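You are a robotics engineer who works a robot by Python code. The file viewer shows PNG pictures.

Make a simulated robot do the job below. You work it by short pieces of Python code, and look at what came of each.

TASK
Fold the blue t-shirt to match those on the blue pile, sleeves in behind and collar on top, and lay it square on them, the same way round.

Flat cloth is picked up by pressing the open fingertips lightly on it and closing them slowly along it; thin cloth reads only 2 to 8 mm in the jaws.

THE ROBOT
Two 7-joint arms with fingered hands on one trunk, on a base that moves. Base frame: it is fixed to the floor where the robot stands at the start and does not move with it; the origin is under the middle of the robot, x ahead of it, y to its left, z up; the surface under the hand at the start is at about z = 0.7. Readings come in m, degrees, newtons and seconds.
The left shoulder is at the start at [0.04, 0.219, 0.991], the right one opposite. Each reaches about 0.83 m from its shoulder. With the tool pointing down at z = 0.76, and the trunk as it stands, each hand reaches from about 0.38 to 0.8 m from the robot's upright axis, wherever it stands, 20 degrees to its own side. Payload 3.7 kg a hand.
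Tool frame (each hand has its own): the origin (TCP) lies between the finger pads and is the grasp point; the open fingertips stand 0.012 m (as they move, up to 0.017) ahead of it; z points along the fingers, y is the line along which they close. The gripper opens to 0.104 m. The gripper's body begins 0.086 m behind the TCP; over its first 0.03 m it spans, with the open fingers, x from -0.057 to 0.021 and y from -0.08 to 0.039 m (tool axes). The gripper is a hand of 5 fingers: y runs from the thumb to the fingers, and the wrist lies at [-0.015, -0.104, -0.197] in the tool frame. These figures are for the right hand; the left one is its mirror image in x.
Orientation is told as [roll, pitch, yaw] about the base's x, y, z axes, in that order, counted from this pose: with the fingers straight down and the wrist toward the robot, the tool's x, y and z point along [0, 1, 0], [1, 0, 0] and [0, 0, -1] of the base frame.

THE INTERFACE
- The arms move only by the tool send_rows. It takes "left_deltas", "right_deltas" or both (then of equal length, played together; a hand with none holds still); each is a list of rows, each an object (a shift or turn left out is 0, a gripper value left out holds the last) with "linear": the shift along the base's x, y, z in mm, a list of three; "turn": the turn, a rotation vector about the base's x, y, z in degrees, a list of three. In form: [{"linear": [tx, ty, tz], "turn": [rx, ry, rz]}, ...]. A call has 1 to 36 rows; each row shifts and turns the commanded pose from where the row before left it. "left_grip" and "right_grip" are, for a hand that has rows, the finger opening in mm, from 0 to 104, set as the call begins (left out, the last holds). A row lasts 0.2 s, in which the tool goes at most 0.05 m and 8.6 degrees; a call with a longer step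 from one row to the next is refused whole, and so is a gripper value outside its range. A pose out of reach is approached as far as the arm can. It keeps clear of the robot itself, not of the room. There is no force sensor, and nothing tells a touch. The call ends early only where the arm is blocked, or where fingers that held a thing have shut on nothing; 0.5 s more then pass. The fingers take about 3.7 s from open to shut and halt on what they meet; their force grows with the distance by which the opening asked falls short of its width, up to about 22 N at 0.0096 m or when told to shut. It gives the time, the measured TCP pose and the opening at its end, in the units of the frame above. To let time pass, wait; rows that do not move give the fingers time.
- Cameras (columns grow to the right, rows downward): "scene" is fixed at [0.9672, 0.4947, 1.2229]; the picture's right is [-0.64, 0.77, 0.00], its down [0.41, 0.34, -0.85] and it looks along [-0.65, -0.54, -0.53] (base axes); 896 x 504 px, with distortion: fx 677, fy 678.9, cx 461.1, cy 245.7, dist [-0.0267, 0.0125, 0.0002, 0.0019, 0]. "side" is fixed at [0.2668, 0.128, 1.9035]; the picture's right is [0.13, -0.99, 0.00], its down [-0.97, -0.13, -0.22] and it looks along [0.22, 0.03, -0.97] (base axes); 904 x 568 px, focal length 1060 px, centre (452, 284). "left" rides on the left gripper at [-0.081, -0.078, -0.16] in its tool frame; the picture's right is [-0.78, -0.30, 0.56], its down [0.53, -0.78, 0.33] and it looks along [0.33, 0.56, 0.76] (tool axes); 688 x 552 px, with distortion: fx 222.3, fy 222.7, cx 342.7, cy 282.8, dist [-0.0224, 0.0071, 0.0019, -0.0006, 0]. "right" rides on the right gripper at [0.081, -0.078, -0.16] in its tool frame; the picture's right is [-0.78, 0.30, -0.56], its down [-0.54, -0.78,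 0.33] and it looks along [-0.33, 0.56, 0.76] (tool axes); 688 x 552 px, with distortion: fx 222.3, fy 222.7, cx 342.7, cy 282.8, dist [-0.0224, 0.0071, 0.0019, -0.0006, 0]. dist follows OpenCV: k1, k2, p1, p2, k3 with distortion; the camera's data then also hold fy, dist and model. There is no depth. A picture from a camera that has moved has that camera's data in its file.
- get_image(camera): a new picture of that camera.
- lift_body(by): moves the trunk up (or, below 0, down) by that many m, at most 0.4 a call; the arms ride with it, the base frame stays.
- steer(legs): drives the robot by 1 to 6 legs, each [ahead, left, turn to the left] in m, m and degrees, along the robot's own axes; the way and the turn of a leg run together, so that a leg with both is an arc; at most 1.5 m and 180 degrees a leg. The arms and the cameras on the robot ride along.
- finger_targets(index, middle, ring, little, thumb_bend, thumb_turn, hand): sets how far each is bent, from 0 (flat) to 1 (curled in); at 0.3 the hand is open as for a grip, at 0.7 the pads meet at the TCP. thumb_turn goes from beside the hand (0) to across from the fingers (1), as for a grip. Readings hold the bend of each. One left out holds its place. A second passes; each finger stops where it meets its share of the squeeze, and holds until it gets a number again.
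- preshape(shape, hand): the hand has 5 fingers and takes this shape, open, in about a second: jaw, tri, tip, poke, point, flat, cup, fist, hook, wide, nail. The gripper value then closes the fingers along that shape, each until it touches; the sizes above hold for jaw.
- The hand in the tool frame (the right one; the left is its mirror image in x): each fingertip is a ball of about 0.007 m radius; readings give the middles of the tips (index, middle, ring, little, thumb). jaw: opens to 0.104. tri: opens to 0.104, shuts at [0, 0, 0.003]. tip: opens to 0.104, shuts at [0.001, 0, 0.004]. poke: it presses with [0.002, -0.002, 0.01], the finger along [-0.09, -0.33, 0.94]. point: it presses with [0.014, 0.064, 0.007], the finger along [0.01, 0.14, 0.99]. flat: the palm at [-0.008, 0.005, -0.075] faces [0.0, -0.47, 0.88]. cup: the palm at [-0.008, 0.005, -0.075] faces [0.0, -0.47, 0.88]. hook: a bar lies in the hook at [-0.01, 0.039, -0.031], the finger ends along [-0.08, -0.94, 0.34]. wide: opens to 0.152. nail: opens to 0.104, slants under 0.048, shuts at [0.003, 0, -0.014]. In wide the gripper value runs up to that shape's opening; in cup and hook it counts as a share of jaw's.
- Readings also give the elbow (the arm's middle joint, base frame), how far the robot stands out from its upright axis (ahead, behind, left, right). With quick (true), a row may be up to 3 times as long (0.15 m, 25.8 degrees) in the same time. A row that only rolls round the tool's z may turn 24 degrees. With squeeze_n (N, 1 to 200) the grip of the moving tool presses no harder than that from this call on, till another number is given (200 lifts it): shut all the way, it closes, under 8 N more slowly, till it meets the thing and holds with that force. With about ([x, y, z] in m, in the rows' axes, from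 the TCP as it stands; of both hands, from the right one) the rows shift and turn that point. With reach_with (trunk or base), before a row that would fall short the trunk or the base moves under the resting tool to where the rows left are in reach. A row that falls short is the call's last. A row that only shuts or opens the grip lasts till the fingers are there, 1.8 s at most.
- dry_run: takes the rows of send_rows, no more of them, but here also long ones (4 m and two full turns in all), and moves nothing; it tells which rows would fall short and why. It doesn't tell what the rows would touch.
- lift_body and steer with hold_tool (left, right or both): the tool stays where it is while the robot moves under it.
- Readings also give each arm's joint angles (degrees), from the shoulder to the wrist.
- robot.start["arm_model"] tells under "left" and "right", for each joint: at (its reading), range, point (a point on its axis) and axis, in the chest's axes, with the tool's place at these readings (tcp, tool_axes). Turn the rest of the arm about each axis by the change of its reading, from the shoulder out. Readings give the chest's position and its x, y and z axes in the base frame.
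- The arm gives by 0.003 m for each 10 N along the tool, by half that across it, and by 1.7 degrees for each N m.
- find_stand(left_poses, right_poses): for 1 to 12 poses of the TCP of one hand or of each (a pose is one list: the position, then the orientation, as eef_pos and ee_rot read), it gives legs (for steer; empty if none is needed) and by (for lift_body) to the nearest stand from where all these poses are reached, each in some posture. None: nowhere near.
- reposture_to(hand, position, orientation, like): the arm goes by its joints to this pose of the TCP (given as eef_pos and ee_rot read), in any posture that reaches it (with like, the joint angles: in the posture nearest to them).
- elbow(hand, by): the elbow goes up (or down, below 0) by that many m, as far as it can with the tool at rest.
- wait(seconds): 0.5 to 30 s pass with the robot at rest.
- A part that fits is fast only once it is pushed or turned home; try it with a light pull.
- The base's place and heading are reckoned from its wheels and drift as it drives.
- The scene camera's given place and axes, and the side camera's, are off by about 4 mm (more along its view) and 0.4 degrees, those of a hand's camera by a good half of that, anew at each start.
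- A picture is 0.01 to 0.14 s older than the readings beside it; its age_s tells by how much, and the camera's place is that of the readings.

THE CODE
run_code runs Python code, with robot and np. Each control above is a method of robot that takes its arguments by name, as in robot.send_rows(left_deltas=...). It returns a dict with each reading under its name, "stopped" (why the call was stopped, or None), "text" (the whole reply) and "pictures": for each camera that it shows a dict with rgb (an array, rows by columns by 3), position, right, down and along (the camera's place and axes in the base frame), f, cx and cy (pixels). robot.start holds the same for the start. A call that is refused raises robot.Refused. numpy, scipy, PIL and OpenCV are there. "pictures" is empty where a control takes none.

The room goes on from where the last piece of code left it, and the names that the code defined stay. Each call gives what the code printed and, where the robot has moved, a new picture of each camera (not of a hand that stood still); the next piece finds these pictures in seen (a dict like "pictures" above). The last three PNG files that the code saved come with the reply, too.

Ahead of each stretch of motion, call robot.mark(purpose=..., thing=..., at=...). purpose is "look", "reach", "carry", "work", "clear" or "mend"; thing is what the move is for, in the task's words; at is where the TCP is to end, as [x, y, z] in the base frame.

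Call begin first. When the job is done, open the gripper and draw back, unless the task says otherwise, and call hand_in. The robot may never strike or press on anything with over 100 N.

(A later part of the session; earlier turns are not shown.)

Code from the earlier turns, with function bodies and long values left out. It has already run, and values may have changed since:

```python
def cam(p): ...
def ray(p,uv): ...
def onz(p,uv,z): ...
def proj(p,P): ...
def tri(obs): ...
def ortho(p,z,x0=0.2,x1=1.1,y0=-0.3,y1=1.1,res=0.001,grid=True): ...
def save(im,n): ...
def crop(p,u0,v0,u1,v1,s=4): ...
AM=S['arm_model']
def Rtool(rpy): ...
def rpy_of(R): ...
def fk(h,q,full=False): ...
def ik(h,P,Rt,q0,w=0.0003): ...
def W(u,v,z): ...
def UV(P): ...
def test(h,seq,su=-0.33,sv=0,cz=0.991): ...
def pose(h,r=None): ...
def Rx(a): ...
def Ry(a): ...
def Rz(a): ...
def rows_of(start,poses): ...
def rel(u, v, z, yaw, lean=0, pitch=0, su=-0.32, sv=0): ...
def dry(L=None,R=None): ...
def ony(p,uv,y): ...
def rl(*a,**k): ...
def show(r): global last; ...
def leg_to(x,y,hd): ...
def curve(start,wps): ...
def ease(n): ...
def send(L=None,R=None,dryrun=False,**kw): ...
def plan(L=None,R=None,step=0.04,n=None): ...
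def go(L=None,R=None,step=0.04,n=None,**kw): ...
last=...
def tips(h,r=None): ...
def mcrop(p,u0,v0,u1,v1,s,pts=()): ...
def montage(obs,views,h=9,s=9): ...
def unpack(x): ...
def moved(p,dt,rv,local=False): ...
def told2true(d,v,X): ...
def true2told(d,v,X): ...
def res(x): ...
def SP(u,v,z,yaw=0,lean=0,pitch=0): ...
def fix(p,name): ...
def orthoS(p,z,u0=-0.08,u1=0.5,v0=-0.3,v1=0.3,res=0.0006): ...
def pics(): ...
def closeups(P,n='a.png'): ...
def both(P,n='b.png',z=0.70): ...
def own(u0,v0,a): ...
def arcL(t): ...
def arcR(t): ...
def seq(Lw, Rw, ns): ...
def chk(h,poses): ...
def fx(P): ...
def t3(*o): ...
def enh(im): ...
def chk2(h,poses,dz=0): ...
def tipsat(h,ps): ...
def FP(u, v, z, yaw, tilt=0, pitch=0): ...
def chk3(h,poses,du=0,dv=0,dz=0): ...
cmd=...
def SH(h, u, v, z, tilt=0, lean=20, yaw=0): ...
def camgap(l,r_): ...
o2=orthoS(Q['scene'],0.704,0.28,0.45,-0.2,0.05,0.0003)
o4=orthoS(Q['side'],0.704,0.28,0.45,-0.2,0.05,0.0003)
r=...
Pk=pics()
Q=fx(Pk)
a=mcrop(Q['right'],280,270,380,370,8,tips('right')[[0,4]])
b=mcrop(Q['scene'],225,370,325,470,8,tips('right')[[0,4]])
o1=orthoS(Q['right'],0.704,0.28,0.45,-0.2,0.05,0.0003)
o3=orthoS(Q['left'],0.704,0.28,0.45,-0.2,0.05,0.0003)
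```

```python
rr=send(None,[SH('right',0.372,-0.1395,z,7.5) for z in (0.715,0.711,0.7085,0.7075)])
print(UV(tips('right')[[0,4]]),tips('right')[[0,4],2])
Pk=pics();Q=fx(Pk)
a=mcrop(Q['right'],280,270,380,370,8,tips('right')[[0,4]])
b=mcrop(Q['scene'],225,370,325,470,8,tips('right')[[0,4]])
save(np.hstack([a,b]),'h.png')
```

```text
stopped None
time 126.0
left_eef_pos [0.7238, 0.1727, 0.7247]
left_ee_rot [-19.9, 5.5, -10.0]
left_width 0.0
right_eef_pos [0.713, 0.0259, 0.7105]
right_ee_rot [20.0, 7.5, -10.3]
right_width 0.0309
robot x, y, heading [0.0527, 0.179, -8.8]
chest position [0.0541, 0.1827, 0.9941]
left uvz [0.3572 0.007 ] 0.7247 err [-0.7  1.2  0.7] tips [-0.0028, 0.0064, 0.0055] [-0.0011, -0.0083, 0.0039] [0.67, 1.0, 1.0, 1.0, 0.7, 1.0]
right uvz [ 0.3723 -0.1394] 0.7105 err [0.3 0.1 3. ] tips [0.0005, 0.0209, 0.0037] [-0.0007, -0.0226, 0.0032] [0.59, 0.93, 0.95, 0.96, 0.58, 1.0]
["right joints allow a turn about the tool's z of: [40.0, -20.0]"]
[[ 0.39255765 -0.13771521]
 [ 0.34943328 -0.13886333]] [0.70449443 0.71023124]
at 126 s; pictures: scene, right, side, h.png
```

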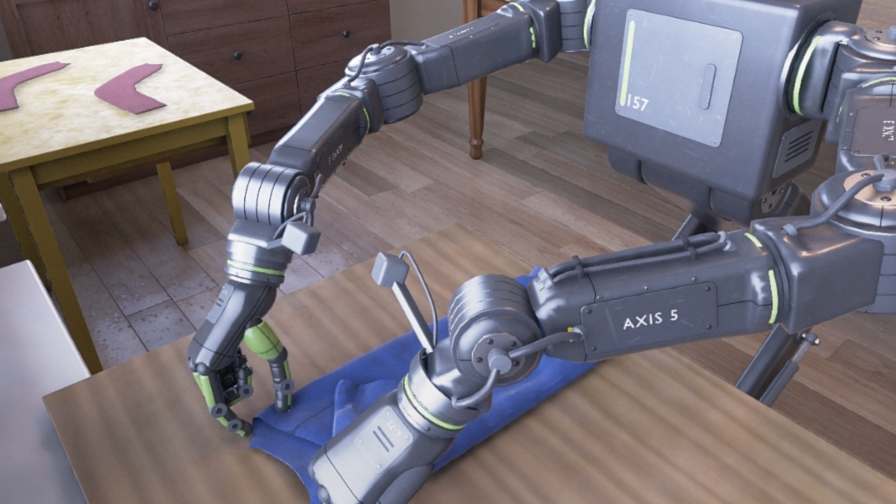

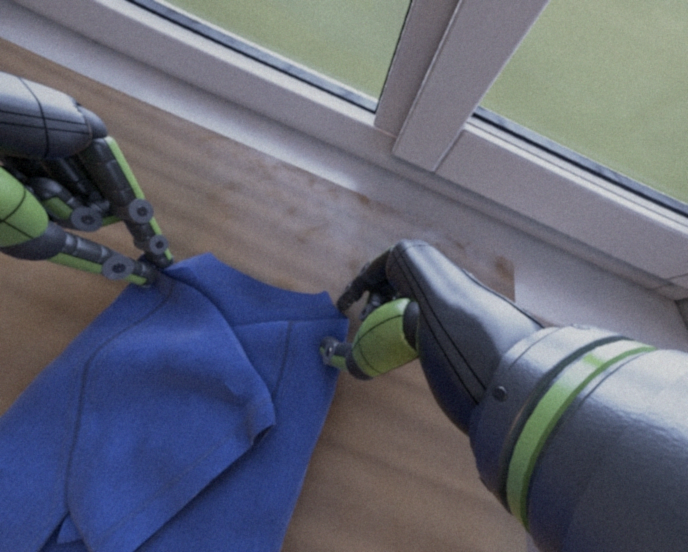

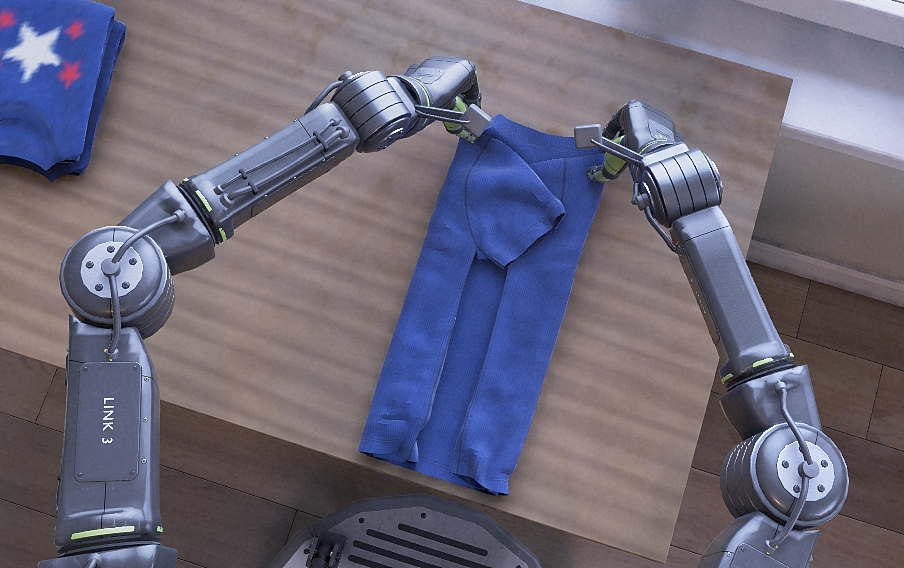

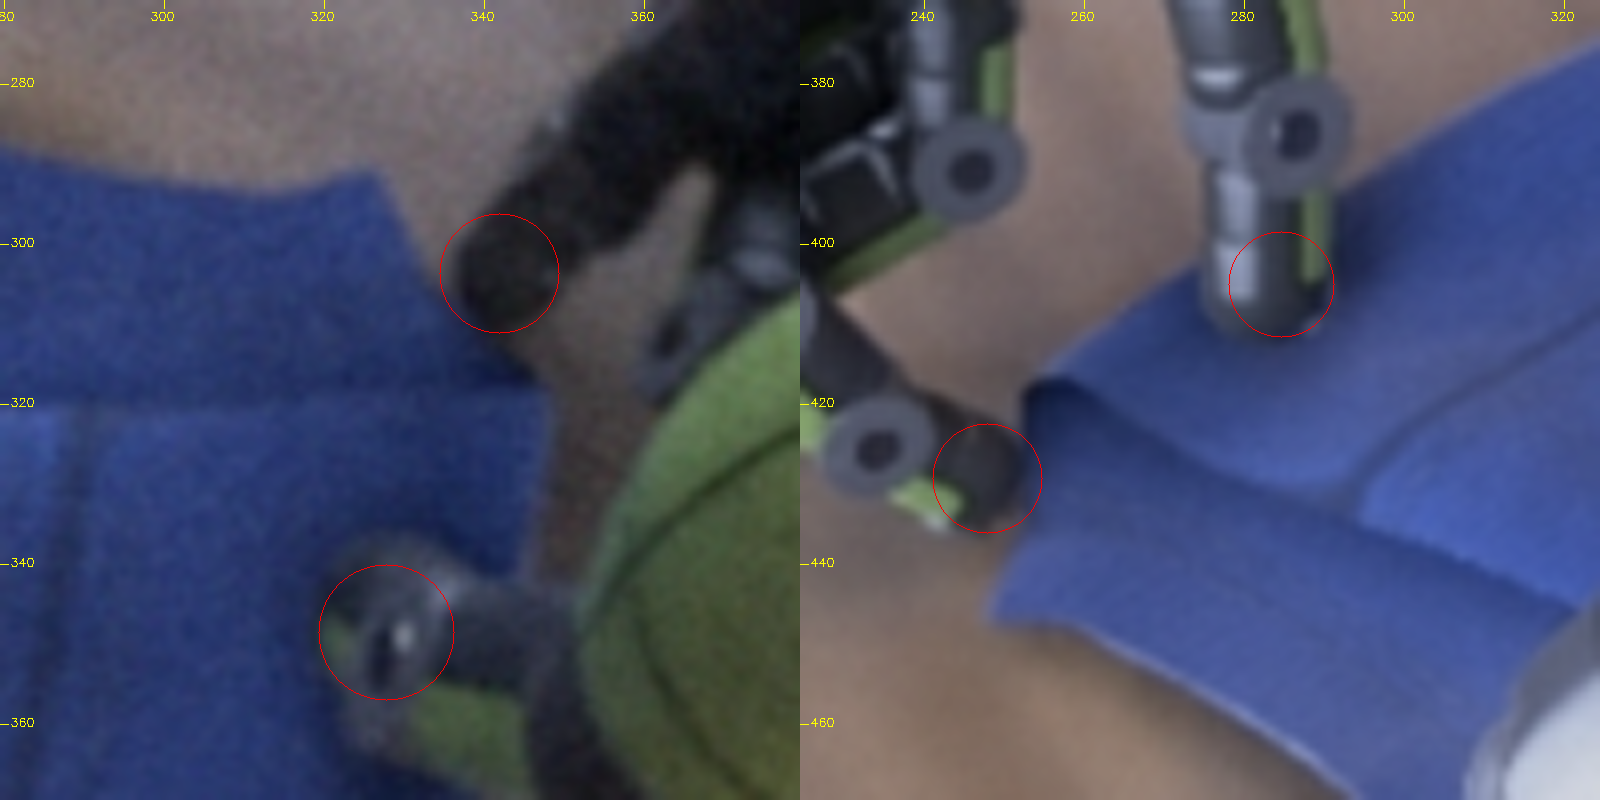

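```python
P=[SH('right',0.372-0.011*t,-0.1395,0.7075-0.001*t,7.5+3*t) for t in np.linspace(0,1,7)[1:]]
rr=send(None,P+[P[-1]]*2,right_grip=0,squeeze_n=10)
print(UV(tips('right')[[0,4]]),tips('right')[[0,4],2],np.linalg.norm(tips('right')[0]-tips('right')[4]))
Pk=pics();Q=fx(Pk)
a=mcrop(Q['right'],280,270,380,370,8,tips('right')[[0,4]])
b=mcrop(Q['scene'],225,370,325,470,8,tips('right')[[0,4]])
save(np.hstack([a,b]),'h.png')
```

```text
stopped None
time 128.0
left_eef_pos [0.7236, 0.1725, 0.7246]
left_ee_rot [-19.9, 5.5, -10.0]
left_width 0.0
right_eef_pos [0.7029, 0.0268, 0.7113]
right_ee_rot [20.2, 9.9, -9.9]
right_width 0.008
robot x, y, heading [0.0527, 0.179, -8.8]
chest position [0.0536, 0.1827, 0.9941]
left uvz [0.357  0.0068] 0.7246 err [-0.9  1.   0.6] tips [-0.0028, 0.0064, 0.0055] [-0.0011, -0.0083, 0.0039] [0.67, 1.0, 1.0, 1.0, 0.7, 1.0]
right uvz [ 0.3622 -0.1403] 0.7113 err [ 1.  -1.   4.8] tips [0.0011, 0.0165, 0.0045] [0.0, -0.0045, 0.0029] [0.62, 0.93, 0.95, 0.96, 0.7, 1.0]
["right joints allow a turn about the tool's z of: [40.0, -20.0]"]
[[ 0.37774509 -0.13762425]
 [ 0.35725632 -0.1392806 ]] [0.70467701 0.70939258] 0.021089570882310494
at 128 s; pictures: scene, right, side, h.png
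```

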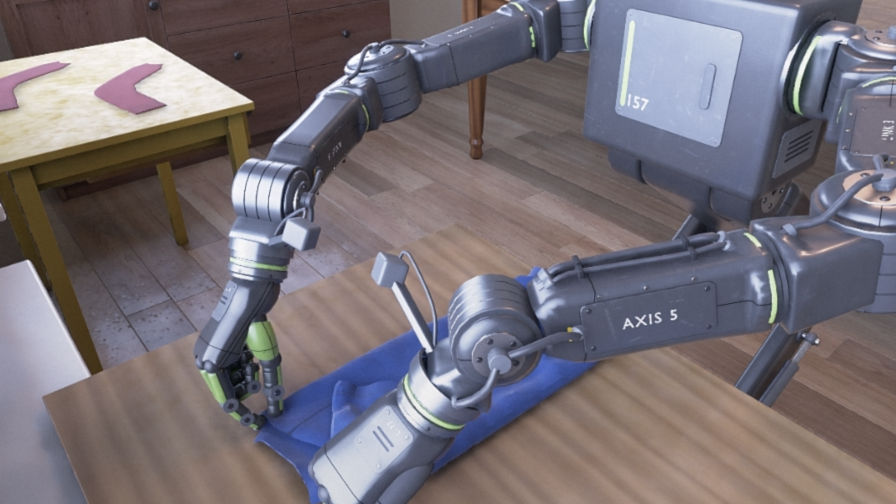

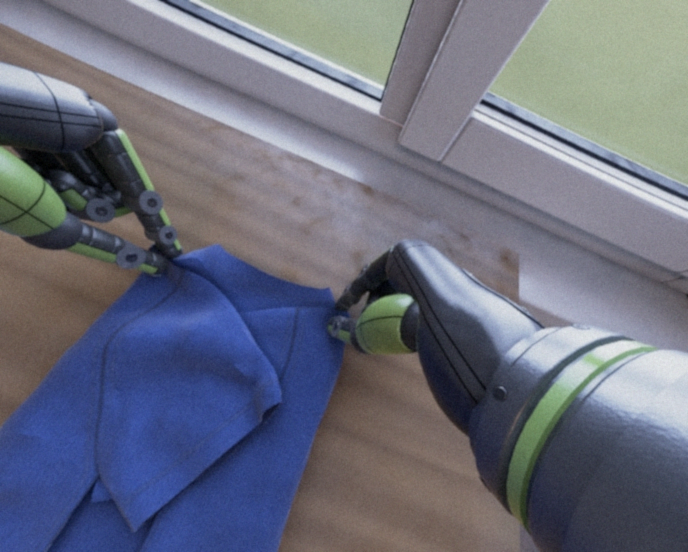

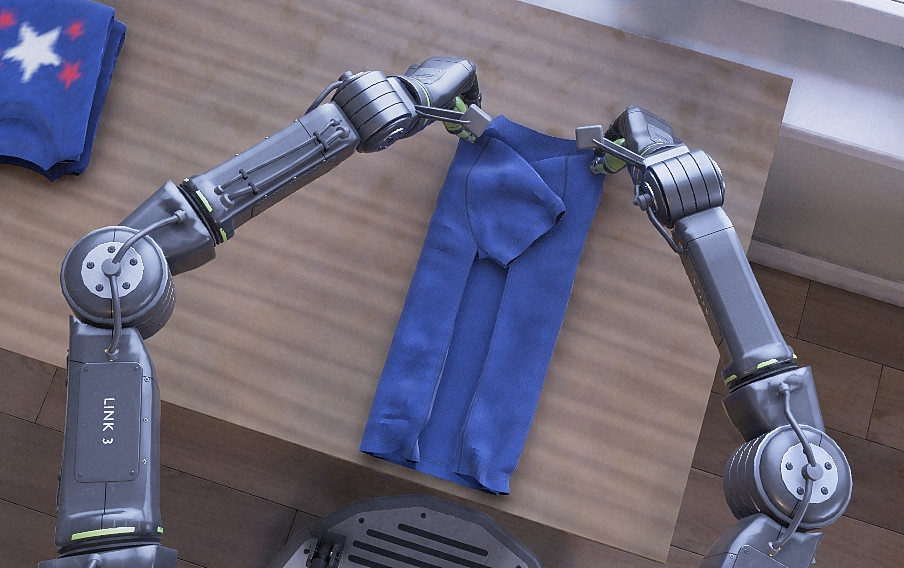

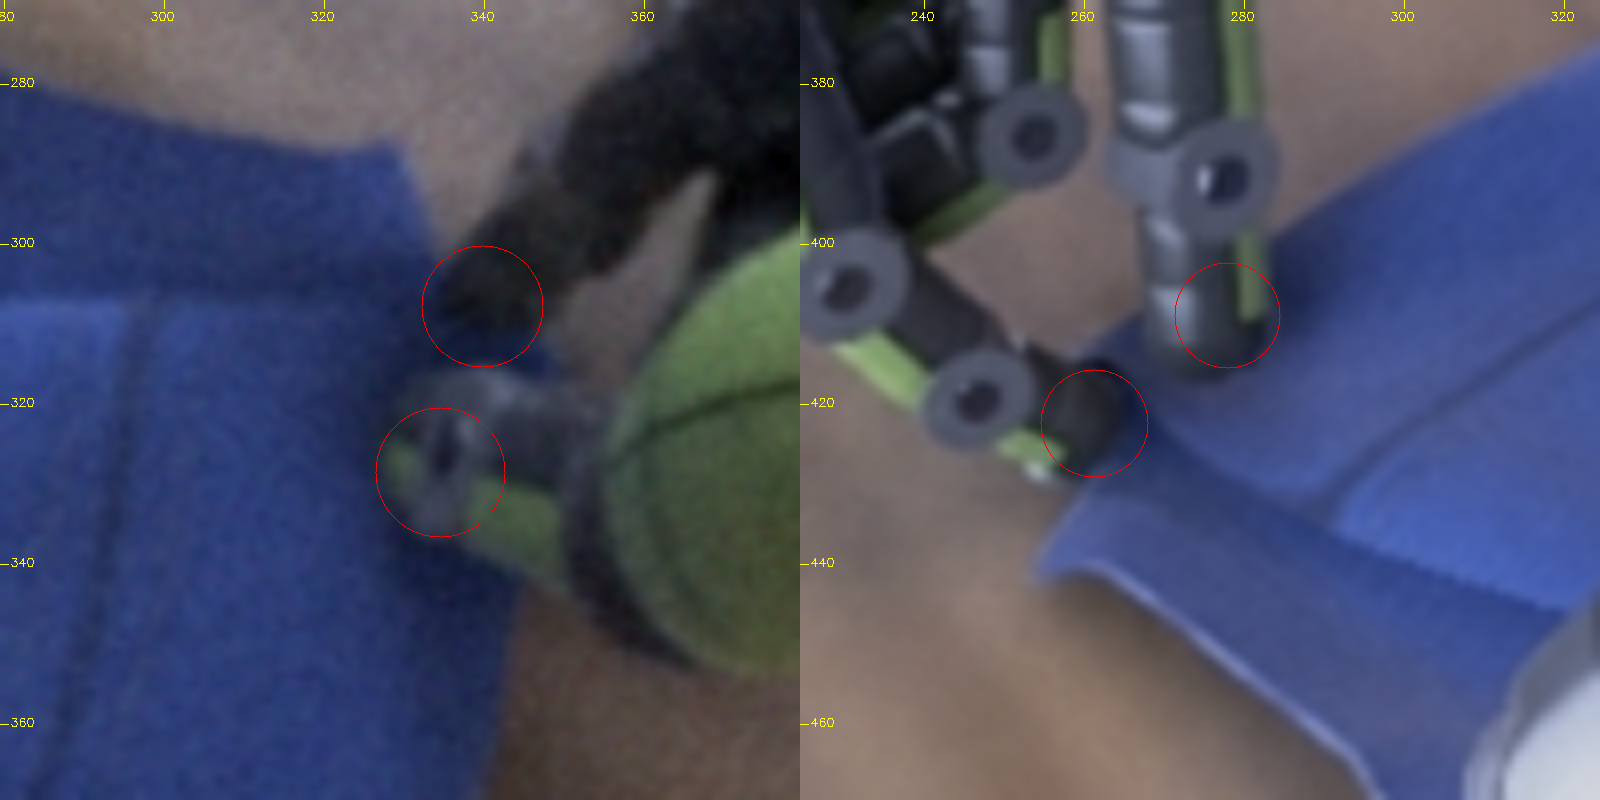

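```python
P=[SH('right',0.361,-0.1395,z,10) for z in (0.708,0.709,0.7095,0.7095,0.7095)]
rr=send(None,P,right_grip=0,squeeze_n=14)
print(UV(tips('right')[[0,4]]),tips('right')[[0,4],2],np.linalg.norm(tips('right')[0]-tips('right')[4]))
Pk=pics();Q=fx(Pk)
a=mcrop(Q['right'],280,270,380,370,8,tips('right')[[0,4]])
b=mcrop(Q['scene'],225,370,325,470,8,tips('right')[[0,4]])
save(np.hstack([a,b]),'h.png')
```

```text
stopped None
time 129.7
left_eef_pos [0.7239, 0.1726, 0.7245]
left_ee_rot [-19.9, 5.5, -10.0]
left_width 0.0
right_eef_pos [0.7013, 0.0269, 0.7104]
right_ee_rot [19.9, 10.0, -9.9]
right_width 0.0053
robot x, y, heading [0.0527, 0.179, -8.8]
chest position [0.0543, 0.1826, 0.9938]
left uvz [0.3573 0.007 ] 0.7245 err [-0.6  1.1  0.5] tips [-0.0028, 0.0064, 0.0055] [-0.0011, -0.0083, 0.0039] [0.67, 1.0, 1.0, 1.0, 0.7, 1.0]
right uvz [ 0.3606 -0.1404] 0.7104 err [-0.6 -0.9  0.9] tips [0.0014, 0.0129, 0.0044] [-0.0008, -0.002, 0.0021] [0.65, 1.0, 1.0, 1.0, 0.7, 1.0]
["right joints allow a turn about the tool's z of: [50.0, -20.0]"]
[[ 0.3726264  -0.1375908 ]
 [ 0.35820832 -0.14049265]] [0.70455482 0.70853452] 0.015236141243766458
at 130 s; pictures: scene, side, h.png
```

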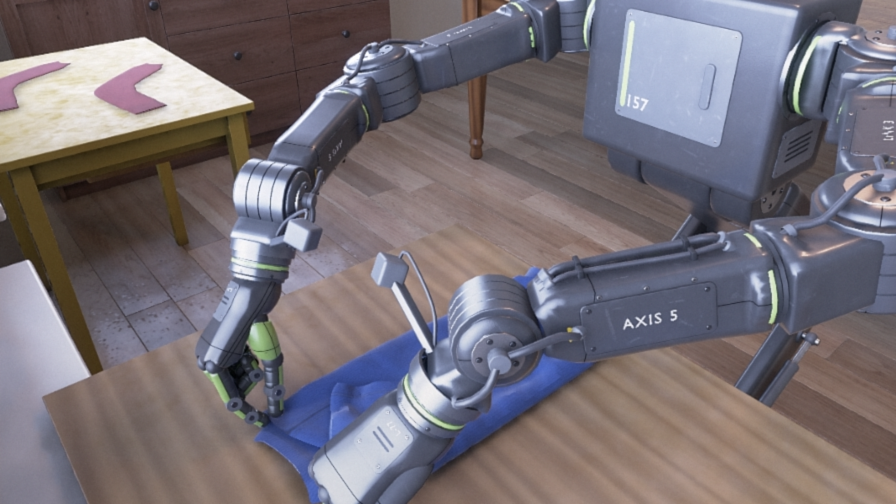

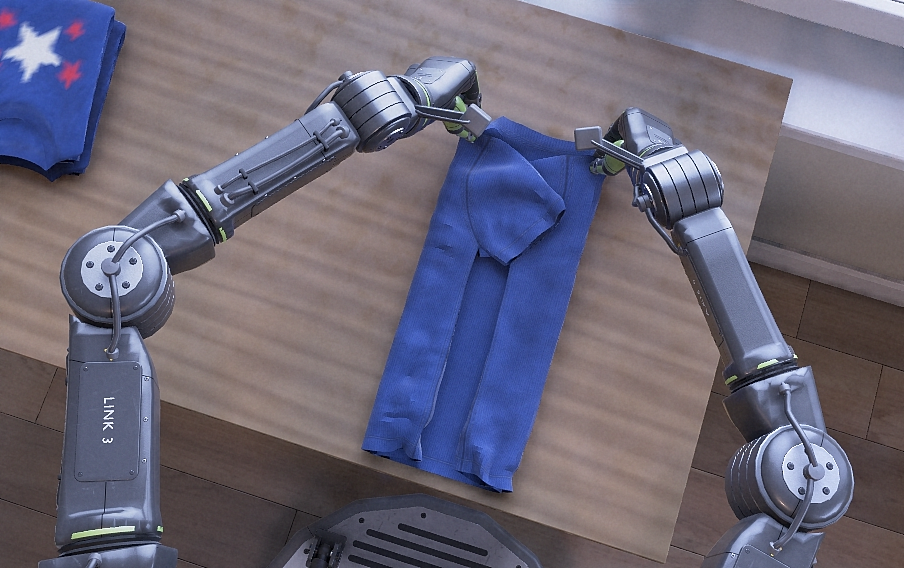

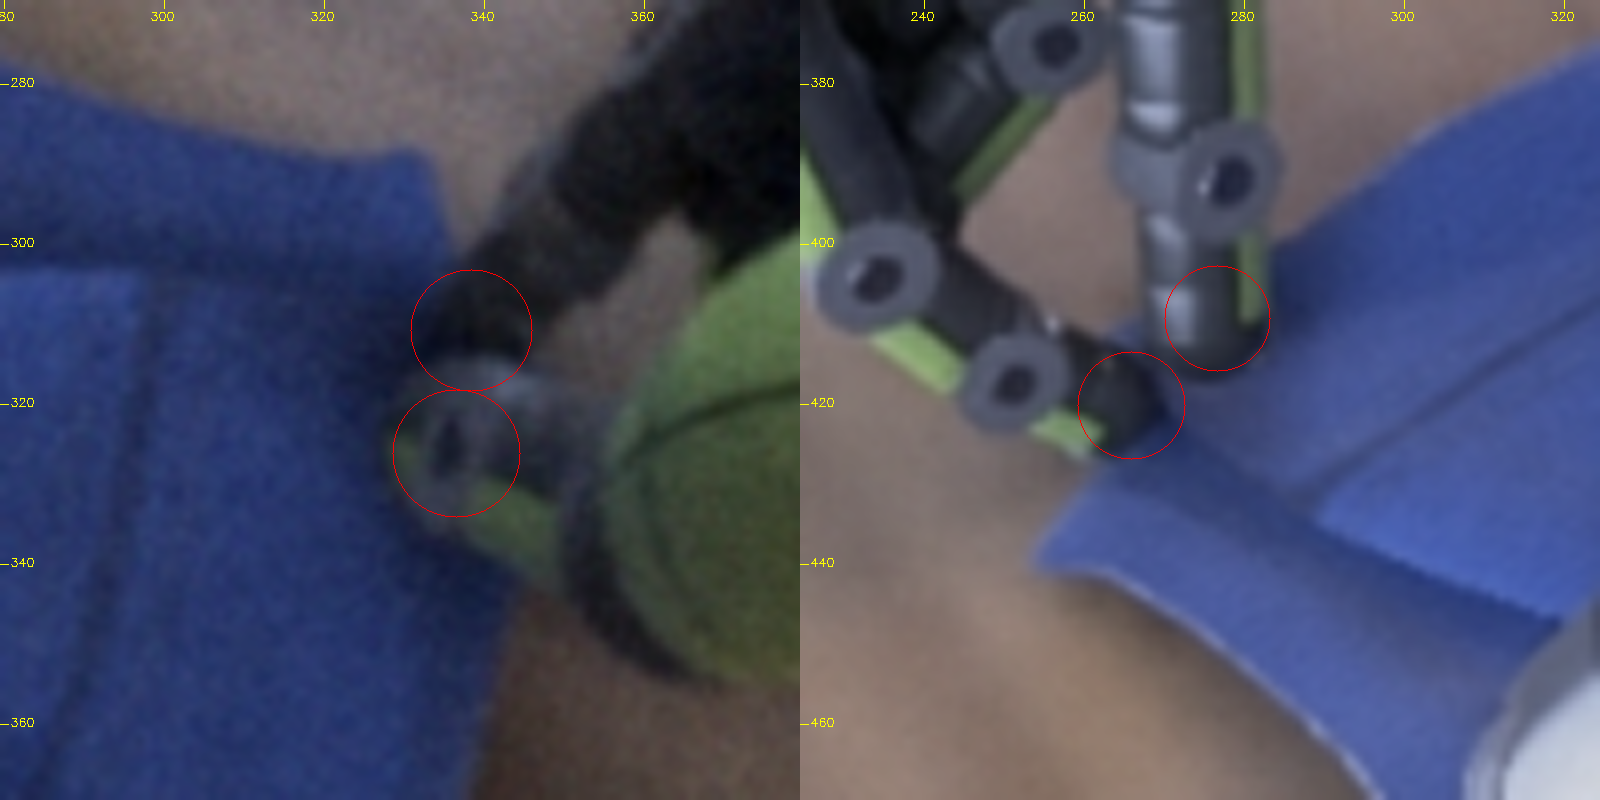

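```python
robot.mark(purpose='work',thing='collar end of the blue t-shirt (fold in half)',at=list(W(0.357,-0.139,0.735)))
l,r=seq([SH('left',0.354,0.006,0.735,3)],[SH('right',0.356,-0.1385,0.735,3)],[4])
rr=send(l,r)
for h in('left','right'):print(UV(tips(h)[[0,4]]),tips(h)[[0,4],2],np.linalg.norm(tips(h)[0]-tips(h)[4]))
Pk=pics();Q=fx(Pk)
a=mcrop(Q['right'],280,270,380,370,8,tips('right')[[0,4]])
b=mcrop(Q['scene'],225,350,325,450,8,tips('right')[[0,4]])
save(np.hstack([a,b]),'h.png')
```

```text
stopped None
time 131.5
left_eef_pos [0.7202, 0.1728, 0.7349]
left_ee_rot [-20.0, 3.0, -10.0]
left_width 0.0
right_eef_pos [0.6972, 0.0285, 0.7346]
right_ee_rot [20.0, 2.8, -10.2]
right_width 0.0041
robot x, y, heading [0.0527, 0.179, -8.8]
chest position [0.0544, 0.1824, 0.9938]
left uvz [0.3536 0.0065] 0.7349 err [-0.3  0.6 -0.1] tips [-0.0028, 0.0064, 0.0055] [-0.0011, -0.0083, 0.0039] [0.67, 1.0, 1.0, 1.0, 0.7, 1.0]
right uvz [ 0.3563 -0.1396] 0.7346 err [ 0.1 -1.1 -0.4] tips [0.0013, 0.0138, 0.0037] [0.0, -0.0006, 0.0033] [0.64, 1.0, 1.0, 1.0, 0.7, 1.0]
["left joints allow a turn about the tool's z of: [60.0, -70.0]", "right joints allow a turn about the tool's z of: [60.0, -20.0]"]
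[[0.35976779 0.00200499]
 [0.34513247 0.00412416]] [0.73036017 0.73205032] 0.014884219831754749
[[ 0.36989063 -0.13712751]
 [ 0.35550212 -0.13846081]] [0.73089726 0.73153203] 0.014464093473149234
at 132 s; pictures: scene, right, left, side, h.png
```

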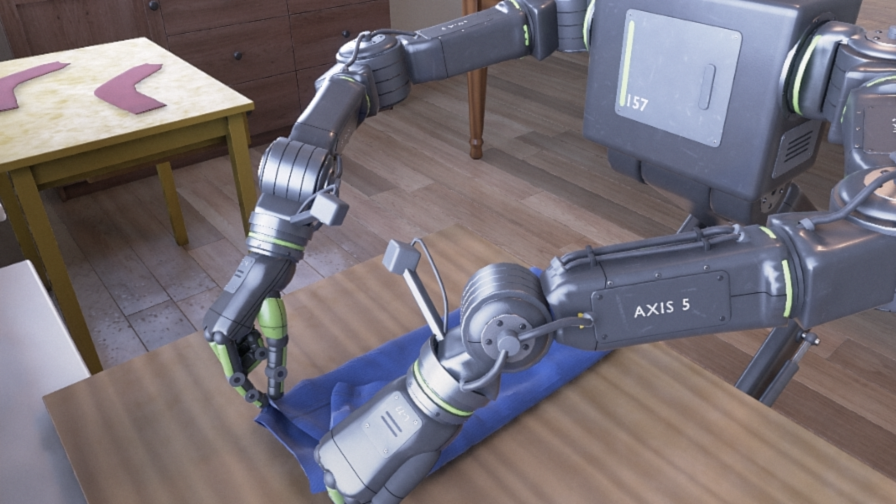

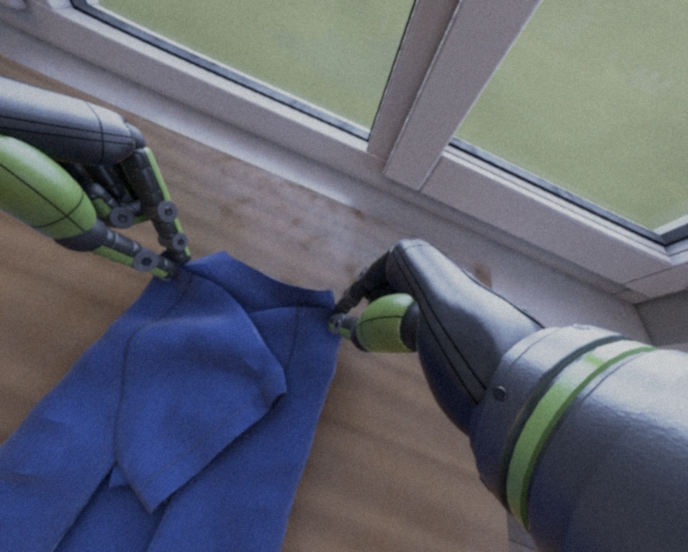

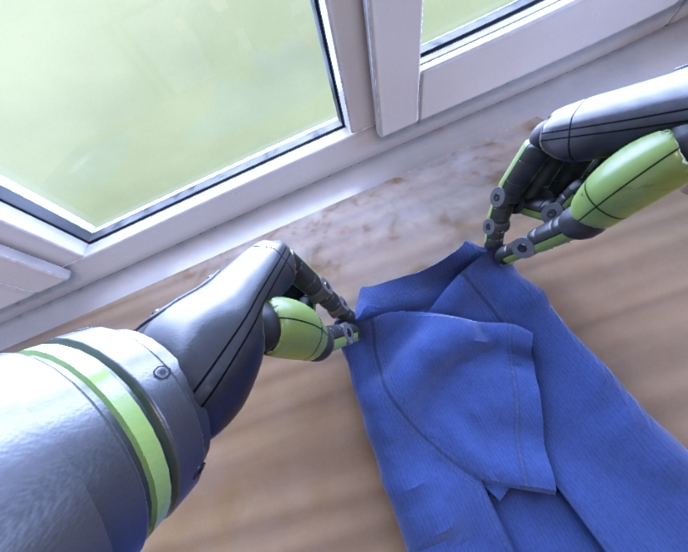

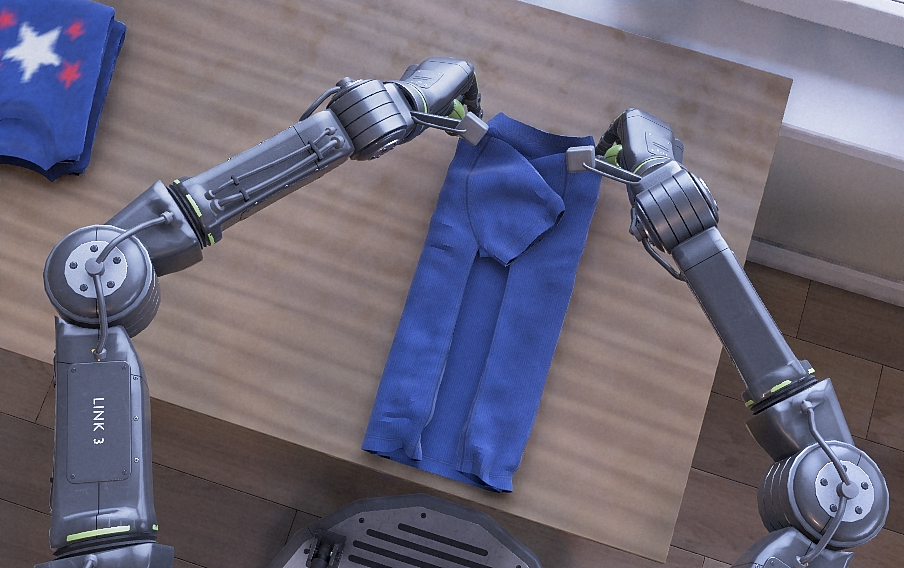

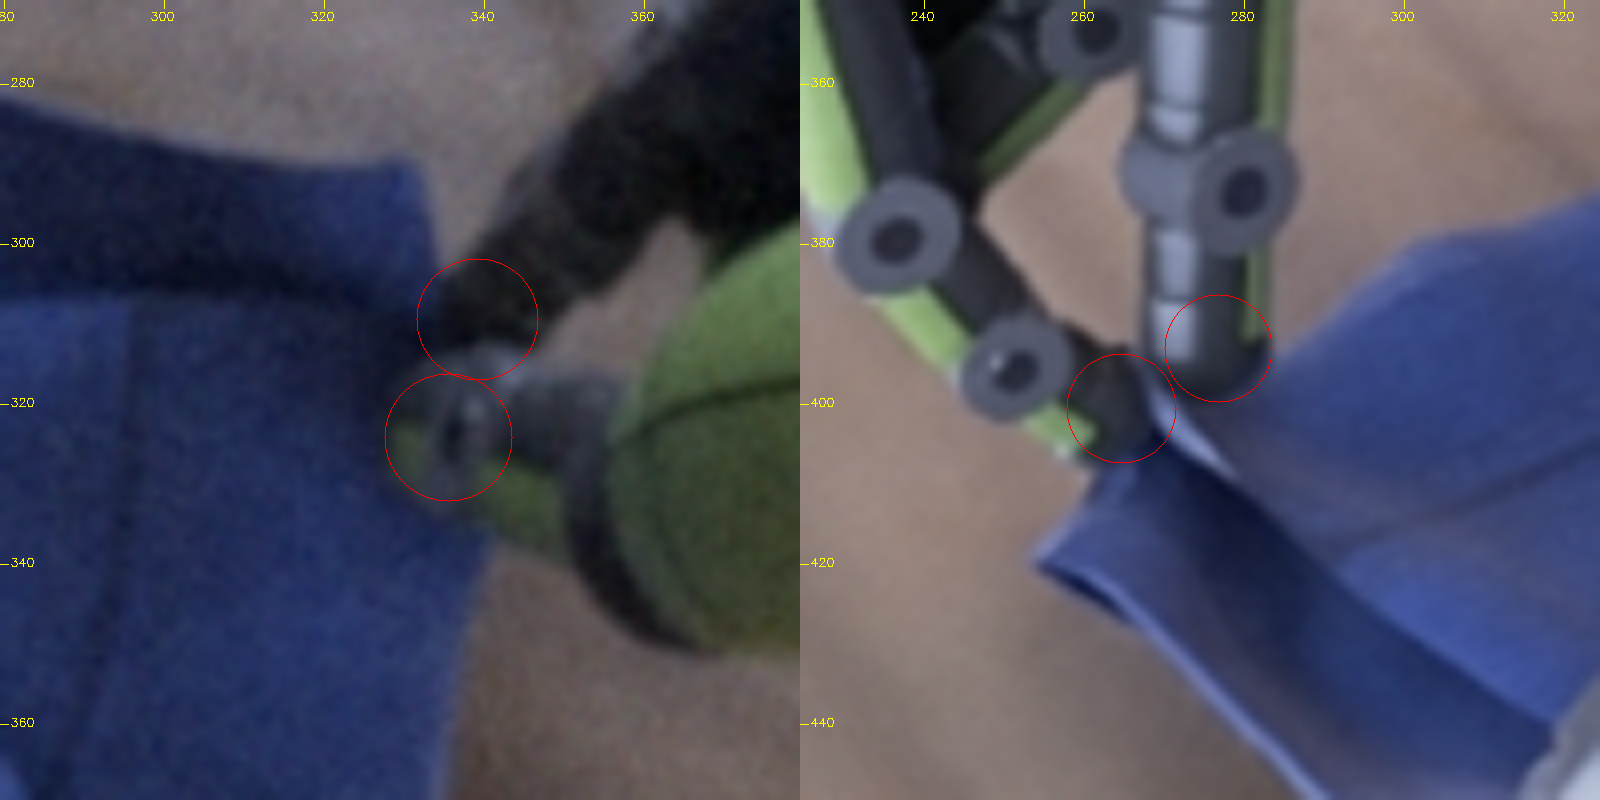

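```python
save(orthoS(Q['side'],0.70,-0.10,0.45,-0.22,0.10,0.0005),'o.png')
off={h:np.array(last[h+'_fingertips'])[[0,4]].mean(0) for h in('left','right')};print(off)
def PH(h,u,v,z,tilt=0,lean=20,yaw=0):
    p,R=SH(h,u,v,z,tilt,lean,yaw);return p-R@off[h],R
for h,v in(('left',0.003),('right',-0.138)):
    chk(h,[PH(h,0.30,v,0.78,-5),PH(h,0.24,v,0.84,-15),PH(h,0.17,v,0.905,-25)])
    print('back')
    chk3(h,[PH(h,0.17,v,0.905,-25),PH(h,0.08,v,0.82,-38),PH(h,-0.02,v,0.725,-45),PH(h,-0.07,v,0.705,-50),PH(h,-0.07,v,0.705,-65)],du=-0.22)
```

```text
{'left': array([-0.00195, -0.00095,  0.0047 ]), 'right': array([0.00065, 0.0066 , 0.0035 ])}
left [ 89.  39. -95.  92.  59. -46.  72.] e 0.000 0.0 elbow [-0.01  0.31  0.99] wrist [0.18 0.09 0.95] cam [ 0.21 -0.01  0.95]
left [ 90.  49. -91. 115.  43. -55.  86.] e 0.000 0.0 elbow [-0.05  0.35  0.99] wrist [0.09 0.09 0.99] cam [ 0.12 -0.01  1.  ]
left [ 94.  56. -86. 135.  36. -66.  94.] e 0.000 0.0 elbow [-0.08  0.37  1.01] wrist [-0.    0.09  1.03] cam [ 0.02 -0.01  1.04]
back
left [ 93.  34. -89.  81.  50. -40.  68.] e 0.000 0.0 elbow [-0.22  0.28  1.01] wrist [-0.    0.09  1.03] cam [ 0.02 -0.01  1.04]
left [ 67.  46. -78. 109.   1. -46.  93.] e 0.000 0.0 elbow [-0.27  0.33  0.91] wrist [-0.11  0.09  0.9 ] cam [-0.09 -0.01  0.92]
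left [ 44.  50. -82. 120. -38. -53. 111.] e 0.000 0.0 elbow [-0.34  0.35  0.84] wrist [-0.22  0.09  0.78] cam [-0.2  -0.01  0.8 ]
left [ 36.  52. -85. 123. -56. -59. 117.] e 0.000 0.0 elbow [-0.37  0.36  0.82] wrist [-0.28  0.09  0.74] cam [-0.26 -0.01  0.76]
left [ 33.  48. -89. 113. -79. -66. 128.] e 0.000 0.0 elbow [-0.37  0.34  0.81] wrist [-0.28  0.09  0.69] cam [-0.27 -0.01  0.71]
right [  80.   32.  -83.   93. -131.   58. -104.] e 0.000 0.0 elbow [ 0.02 -0.47  0.95] wrist [ 0.17 -0.22  0.95] cam [ 0.2  -0.12  0.95]
right [  81.   39.  -80.  115. -143.   68.  -92.] e 0.000 0.0 elbow [-0.   -0.5   0.96] wrist [ 0.09 -0.22  0.99] cam [ 0.11 -0.12  0.99]
right [  85.   41.  -77.  135. -149.   82.  -84.] e 0.000 0.0 elbow [-0.01 -0.51  0.98] wrist [-0.01 -0.22  1.02] cam [ 0.02 -0.12  1.03]
back
right [  86.   28.  -78.   83. -141.   50. -109.] e 0.000 0.0 elbow [-0.19 -0.45  0.98] wrist [-0.01 -0.22  1.02] cam [ 0.02 -0.12  1.03]
right [  25.    1.  -11.  107. -162.   53. -170.] e 0.009 8.0 elbow [-0.33 -0.32  0.71] wrist [-0.1  -0.26  0.89] cam [-0.1  -0.12  0.91]
right [  -2.    9.  -16.  116. -162.   28. -170.] e 0.012 9.9 elbow [-0.47 -0.36  0.68] wrist [-0.21 -0.27  0.77] cam [-0.21 -0.12  0.79]
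right [ -12.   13.  -18.  119. -162.   14. -170.] e 0.016 11.8 elbow [-0.53 -0.39  0.69] wrist [-0.26 -0.27  0.73] cam [-0.26 -0.12  0.76]
right [ -10.   18.  -23.  108. -162.  -12. -170.] e 0.019 14.2 elbow [-0.52 -0.41  0.69] wrist [-0.26 -0.28  0.68] cam [-0.27 -0.12  0.7 ]
at 132 s; pictures: o.png
```

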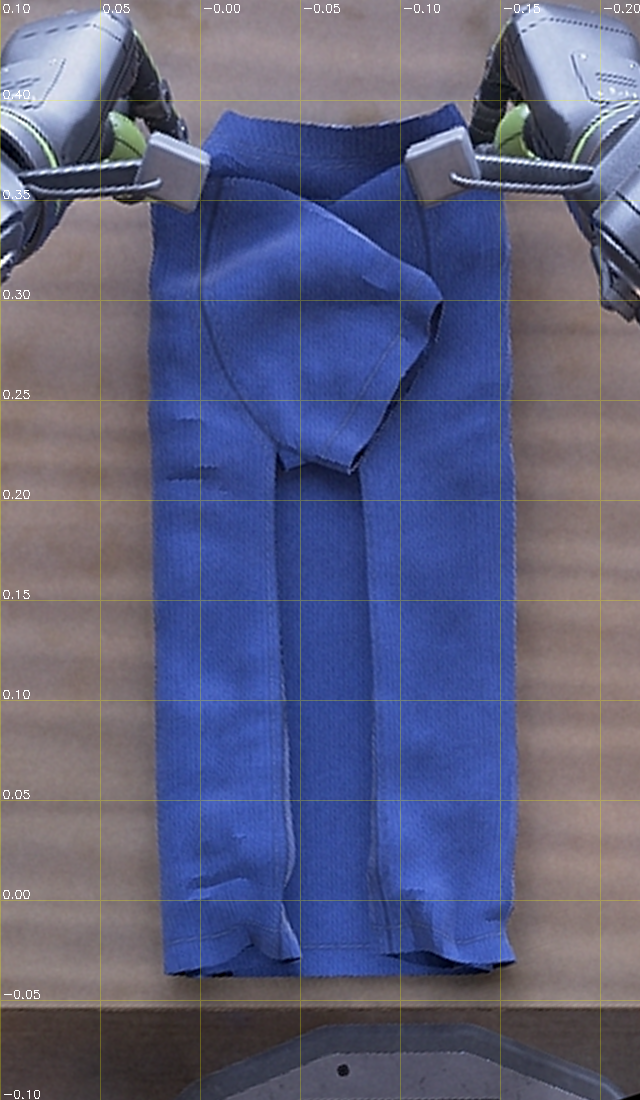

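```python
print([j['range'] for j in robot.start['arm_model']['right']['joints']] if 'joints' in robot.start['arm_model']['right'] else robot.start['arm_model']['right'].keys())
def dry(Lw,Rw):
    a={}
    if Lw: a['left_deltas']=rows_of(cmd['left'],Lw)
    if Rw: a['right_deltas']=rows_of(cmd['right'],Rw)
    r=robot.dry_run(**a);print(r['text'][:900])
du=0.22
def path(h,v,lean=20,yaw=0,t=(-25,-38,-45,-50)):
    return [PH(h,0.30,v,0.78,-5),PH(h,0.17,v,0.905,t[0],lean,yaw),PH(h,0.17+du,v,0.905,t[0],lean,yaw),PH(h,0.08+du,v,0.82,t[1],lean,yaw),PH(h,-0.02+du,v,0.725,t[2],lean,yaw),PH(h,-0.07+du,v,0.705,t[3],lean,yaw)]
dry(path('left',0.003),path('right',-0.138))
```

```text
dict_keys(['at', 'range', 'point', 'axis', 'slides', 'tcp', 'tool_axes'])
right hand would fall short: row 4, 5, 6 (row 4: joint 5 at its end (1 is at the shoulder); short by 0.051 m and 5.0 degrees; another posture of the arm reaches the last pose; with reach_with the robot looks for a place from which the rows are in reach)
left fingertips at the last pose, as now bent (base frame): [[0.523, 0.204, 0.71], [0.481, 0.244, 0.74], [0.482, 0.263, 0.739], [0.483, 0.276, 0.738], [0.513, 0.208, 0.699]]
right fingertips at the last pose, as now bent (base frame): [[0.499, 0.065, 0.71], [0.441, 0.045, 0.734], [0.436, 0.027, 0.733], [0.433, 0.015, 0.732], [0.489, 0.066, 0.699]]
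at 132 s; pictures: scene, side
```

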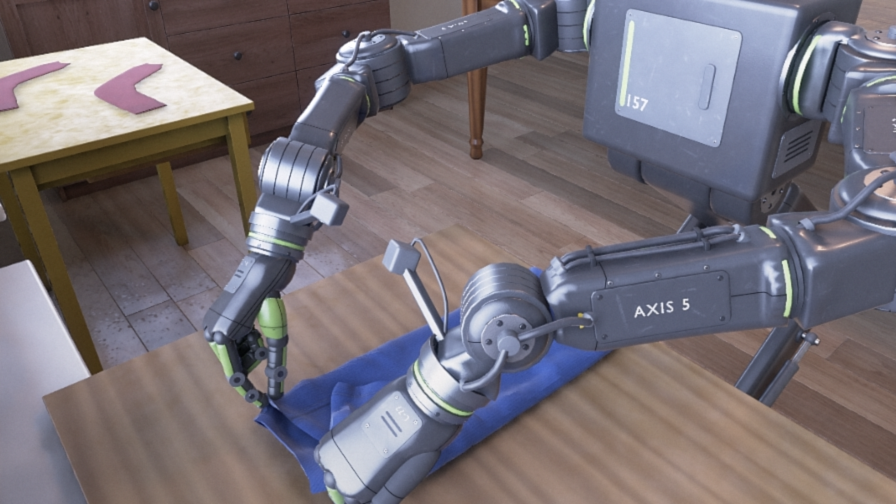

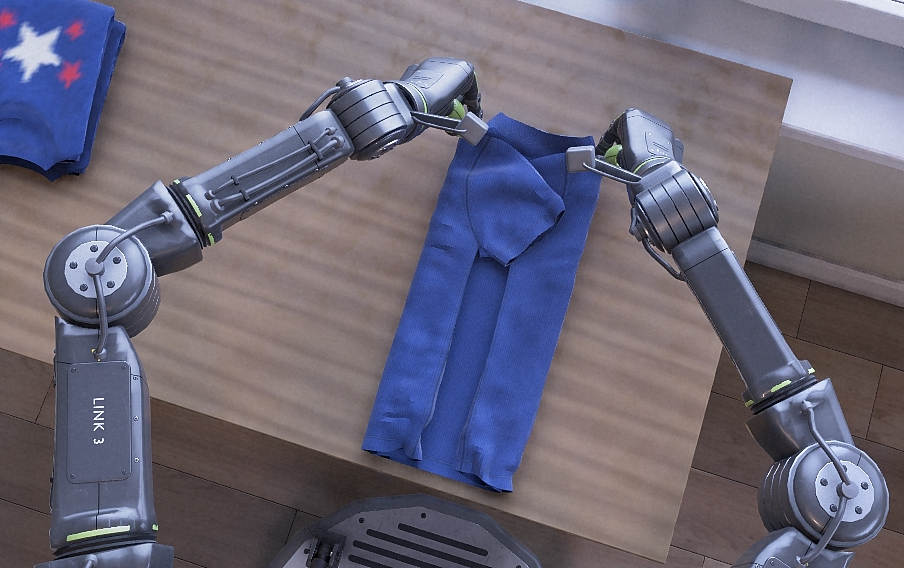

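```python
print(np.array(AM['right']['range']).tolist());print(np.array(AM['left']['range']).tolist())
ax7=np.array(AM['right']['axis'][6]);TA=np.array(AM['right']['tool_axes']);print('j7 axis in tool',TA@ax7,TA.T@ax7)
def path2(h,v,du,dv,dz,lean,yaw,t):
    return [PH(h,0.30,v,0.78,-5),PH(h,0.17,v,0.905,t[0],lean,yaw*.5),PH(h,0.17+du,v-dv,0.905-dz,t[0],lean,yaw*.5),PH(h,0.08+du,v-dv,0.82-dz,t[1],lean,yaw*.8),PH(h,-0.02+du,v-dv,0.725-dz,t[2],lean,yaw)]
for du,dv,dz,lean,yaw,t in [(0.22,0,0,20,0,(-15,-22,-25)),(0.22,0,0,20,0,(-15,-25,-32)),(0.28,0,-0.1,20,0,(-15,-28,-40)),(0.28,0,0,20,0,(-15,-28,-40)),(0.28,0.08,-0.1,20,0,(-15,-28,-40)),(0.25,0,0,20,20,(-15,-28,-40)),(0.25,0,-0.1,20,20,(-15,-28,-45)),(0.25,0,0,35,0,(-15,-28,-40)),(0.25,0,-0.1,35,0,(-15,-28,-45))]:
    r=robot.dry_run(right_deltas=rows_of(cmd['right'],path2('right',-0.138,du,dv,dz,lean,yaw,t)))
    print(du,dv,dz,lean,yaw,t,r['text'].split('\n')[0][:170])
```

```text
[[-66.0, 170.0], [-23.0, 147.0], [-147.0, 147.0], [2.0, 144.0], [-164.0, 164.0], [-115.0, 115.0], [-172.0, 172.0]]
[[-66.0, 170.0], [-23.0, 147.0], [-147.0, 147.0], [2.0, 144.0], [-164.0, 164.0], [-115.0, 115.0], [-172.0, 172.0]]
j7 axis in tool [4.1400000e-06 6.0174402e-01 7.9862189e-01] [0.00120504 0.60054312 0.79951964]
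0.22 0 0 20 0 (-15, -22, -25) right hand would fall short: row 5 (row 5: joint 5 at its end (1 is at the shoulder); short by 0.08 m and 2.0 degrees; another posture of the arm reaches the last pose; w
0.22 0 0 20 0 (-15, -25, -32) right hand would fall short: row 5 (row 5: joint 5 at its end (1 is at the shoulder); short by 0.114 m and 6.0 degrees; another posture of the arm reaches the last pose; 
0.28 0 -0.1 20 0 (-15, -28, -40) right hand would fall short: row 5 (row 5: joint 5 at its end (1 is at the shoulder); short by 0.071 m and 6.0 degrees; another posture of the arm reaches the last pose; 
0.28 0 0 20 0 (-15, -28, -40) right hand would fall short: row 5 (row 5: joint 5 at its end (1 is at the shoulder); short by 0.125 m and 11.0 degrees; another posture of the arm reaches the last pose;
0.28 0.08 -0.1 20 0 (-15, -28, -40) right hand would fall short: row 5 (row 5: joint 5 at its end (1 is at the shoulder); short by 0.042 m and 4.0 degrees; another posture of the arm reaches the last pose; 
0.25 0 0 20 20 (-15, -28, -40) every row is in reach
0.25 0 -0.1 20 20 (-15, -28, -45) every row is in reach
0.25 0 0 35 0 (-15, -28, -40) every row is in reach
0.25 0 -0.1 35 0 (-15, -28, -45) every row is in reach
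at 132 s; pictures: scene, side
```

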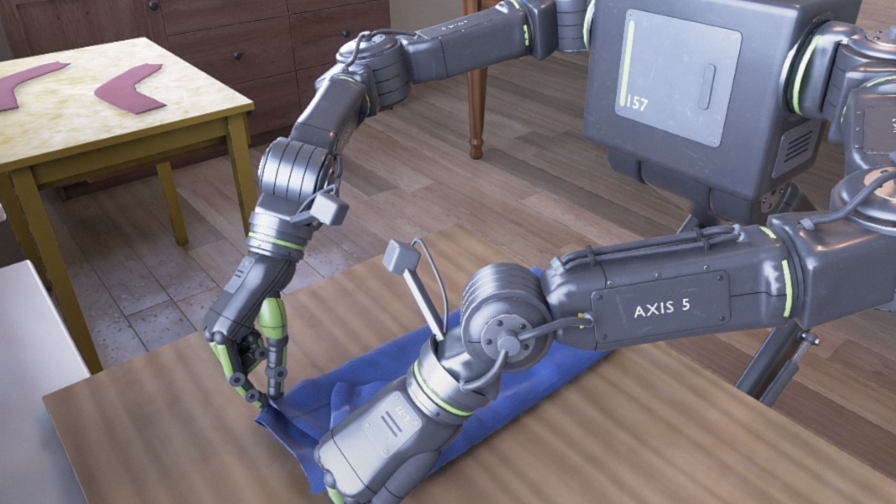

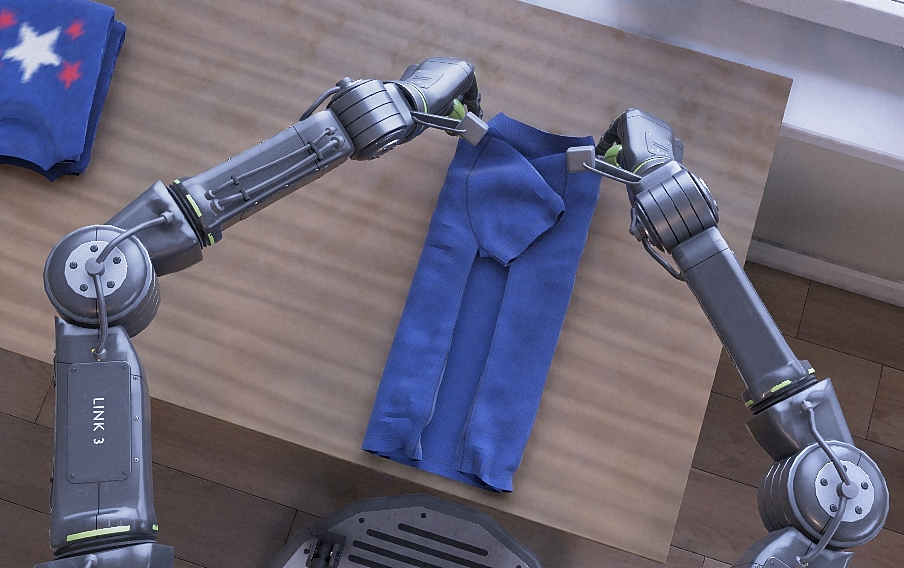

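```python
def path3(h,v,du,dv,dz,lean,t,t2):
    f=lambda u,z,tt,ll:PH(h,u+du,v-dv,z-dz,tt,ll)
    return [PH(h,0.30,v,0.78,-5,22),PH(h,0.17,v,0.905,-20,27),f(0.17,0.905,-20,27),f(0.08,0.82,(t-20)/2,(27+lean)/2),f(-0.02,0.725,t,lean),f(-0.075,0.70,t2,lean),f(-0.04,0.80,t2+10,lean),f(0.05,0.98,-25,lean)]
for du,dv,dz,lean,t,t2 in [(0.22,0,0,35,-40,-50),(0.25,0,0,35,-40,-50),(0.25,0,0,35,-45,-60),(0.28,0,0,35,-45,-60),(0.25,0.03,0,35,-45,-60),(0.25,0.03,-0.1,35,-45,-60),(0.25,0.03,0,40,-45,-60),(0.25,0.03,0,30,-40,-50),(0.28,0.03,-0.1,30,-45,-60),(0.28,0.03,-0.1,35,-45,-70)]:
    r=robot.dry_run(right_deltas=rows_of(cmd['right'],path3('right',-0.138,du,dv,dz,lean,t,t2)),left_deltas=rows_of(cmd['left'],path3('left',0.003,du,dv,dz,lean,t,t2)))
    print(du,dv,dz,lean,t,t2,[l[:150] for l in r['text'].split('\n') if 'fingertips' not in l])
chk3('right',[PH('right',0.17,-0.138,0.905,-20,27),PH('right',0.08,-0.138,0.82,-32,31),PH('right',-0.02,-0.138,0.725,-42,35),PH('right',-0.075,-0.138,0.70,-55,35)],du=-0.25,dv=0.03)
```

```text
0.22 0 0 35 -40 -50 ['every row is in reach']
0.25 0 0 35 -40 -50 ['every row is in reach']
0.25 0 0 35 -45 -60 ['every row is in reach']
0.28 0 0 35 -45 -60 ['every row is in reach']
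0.25 0.03 0 35 -45 -60 ['every row is in reach']
0.25 0.03 -0.1 35 -45 -60 ['every row is in reach']
0.25 0.03 0 40 -45 -60 ['every row is in reach']
0.25 0.03 0 30 -40 -50 ['every row is in reach']
0.28 0.03 -0.1 30 -45 -60 ['every row is in reach']
0.28 0.03 -0.1 35 -45 -70 ['every row is in reach']
right [  87.   29.  -78.   71. -121.   41. -124.] e 0.000 0.0 elbow [-0.22 -0.42  0.98] wrist [ 0.01 -0.24  1.03] cam [ 0.03 -0.14  1.05]
right [  55.   39.  -59.  100. -162.   37. -105.] e 0.000 0.0 elbow [-0.29 -0.47  0.85] wrist [-0.1  -0.25  0.9 ] cam [-0.09 -0.15  0.93]
right [   6.   22.  -22.  111. -162.   22. -150.] e 0.000 0.0 elbow [-0.46 -0.4   0.7 ] wrist [-0.21 -0.27  0.77] cam [-0.2  -0.17  0.8 ]
right [  -7.   21.  -22.  110. -162.   -2. -162.] e 0.000 0.0 elbow [-0.53 -0.4   0.69] wrist [-0.27 -0.27  0.7 ] cam [-0.27 -0.17  0.73]
at 132 s; pictures: scene, side
```

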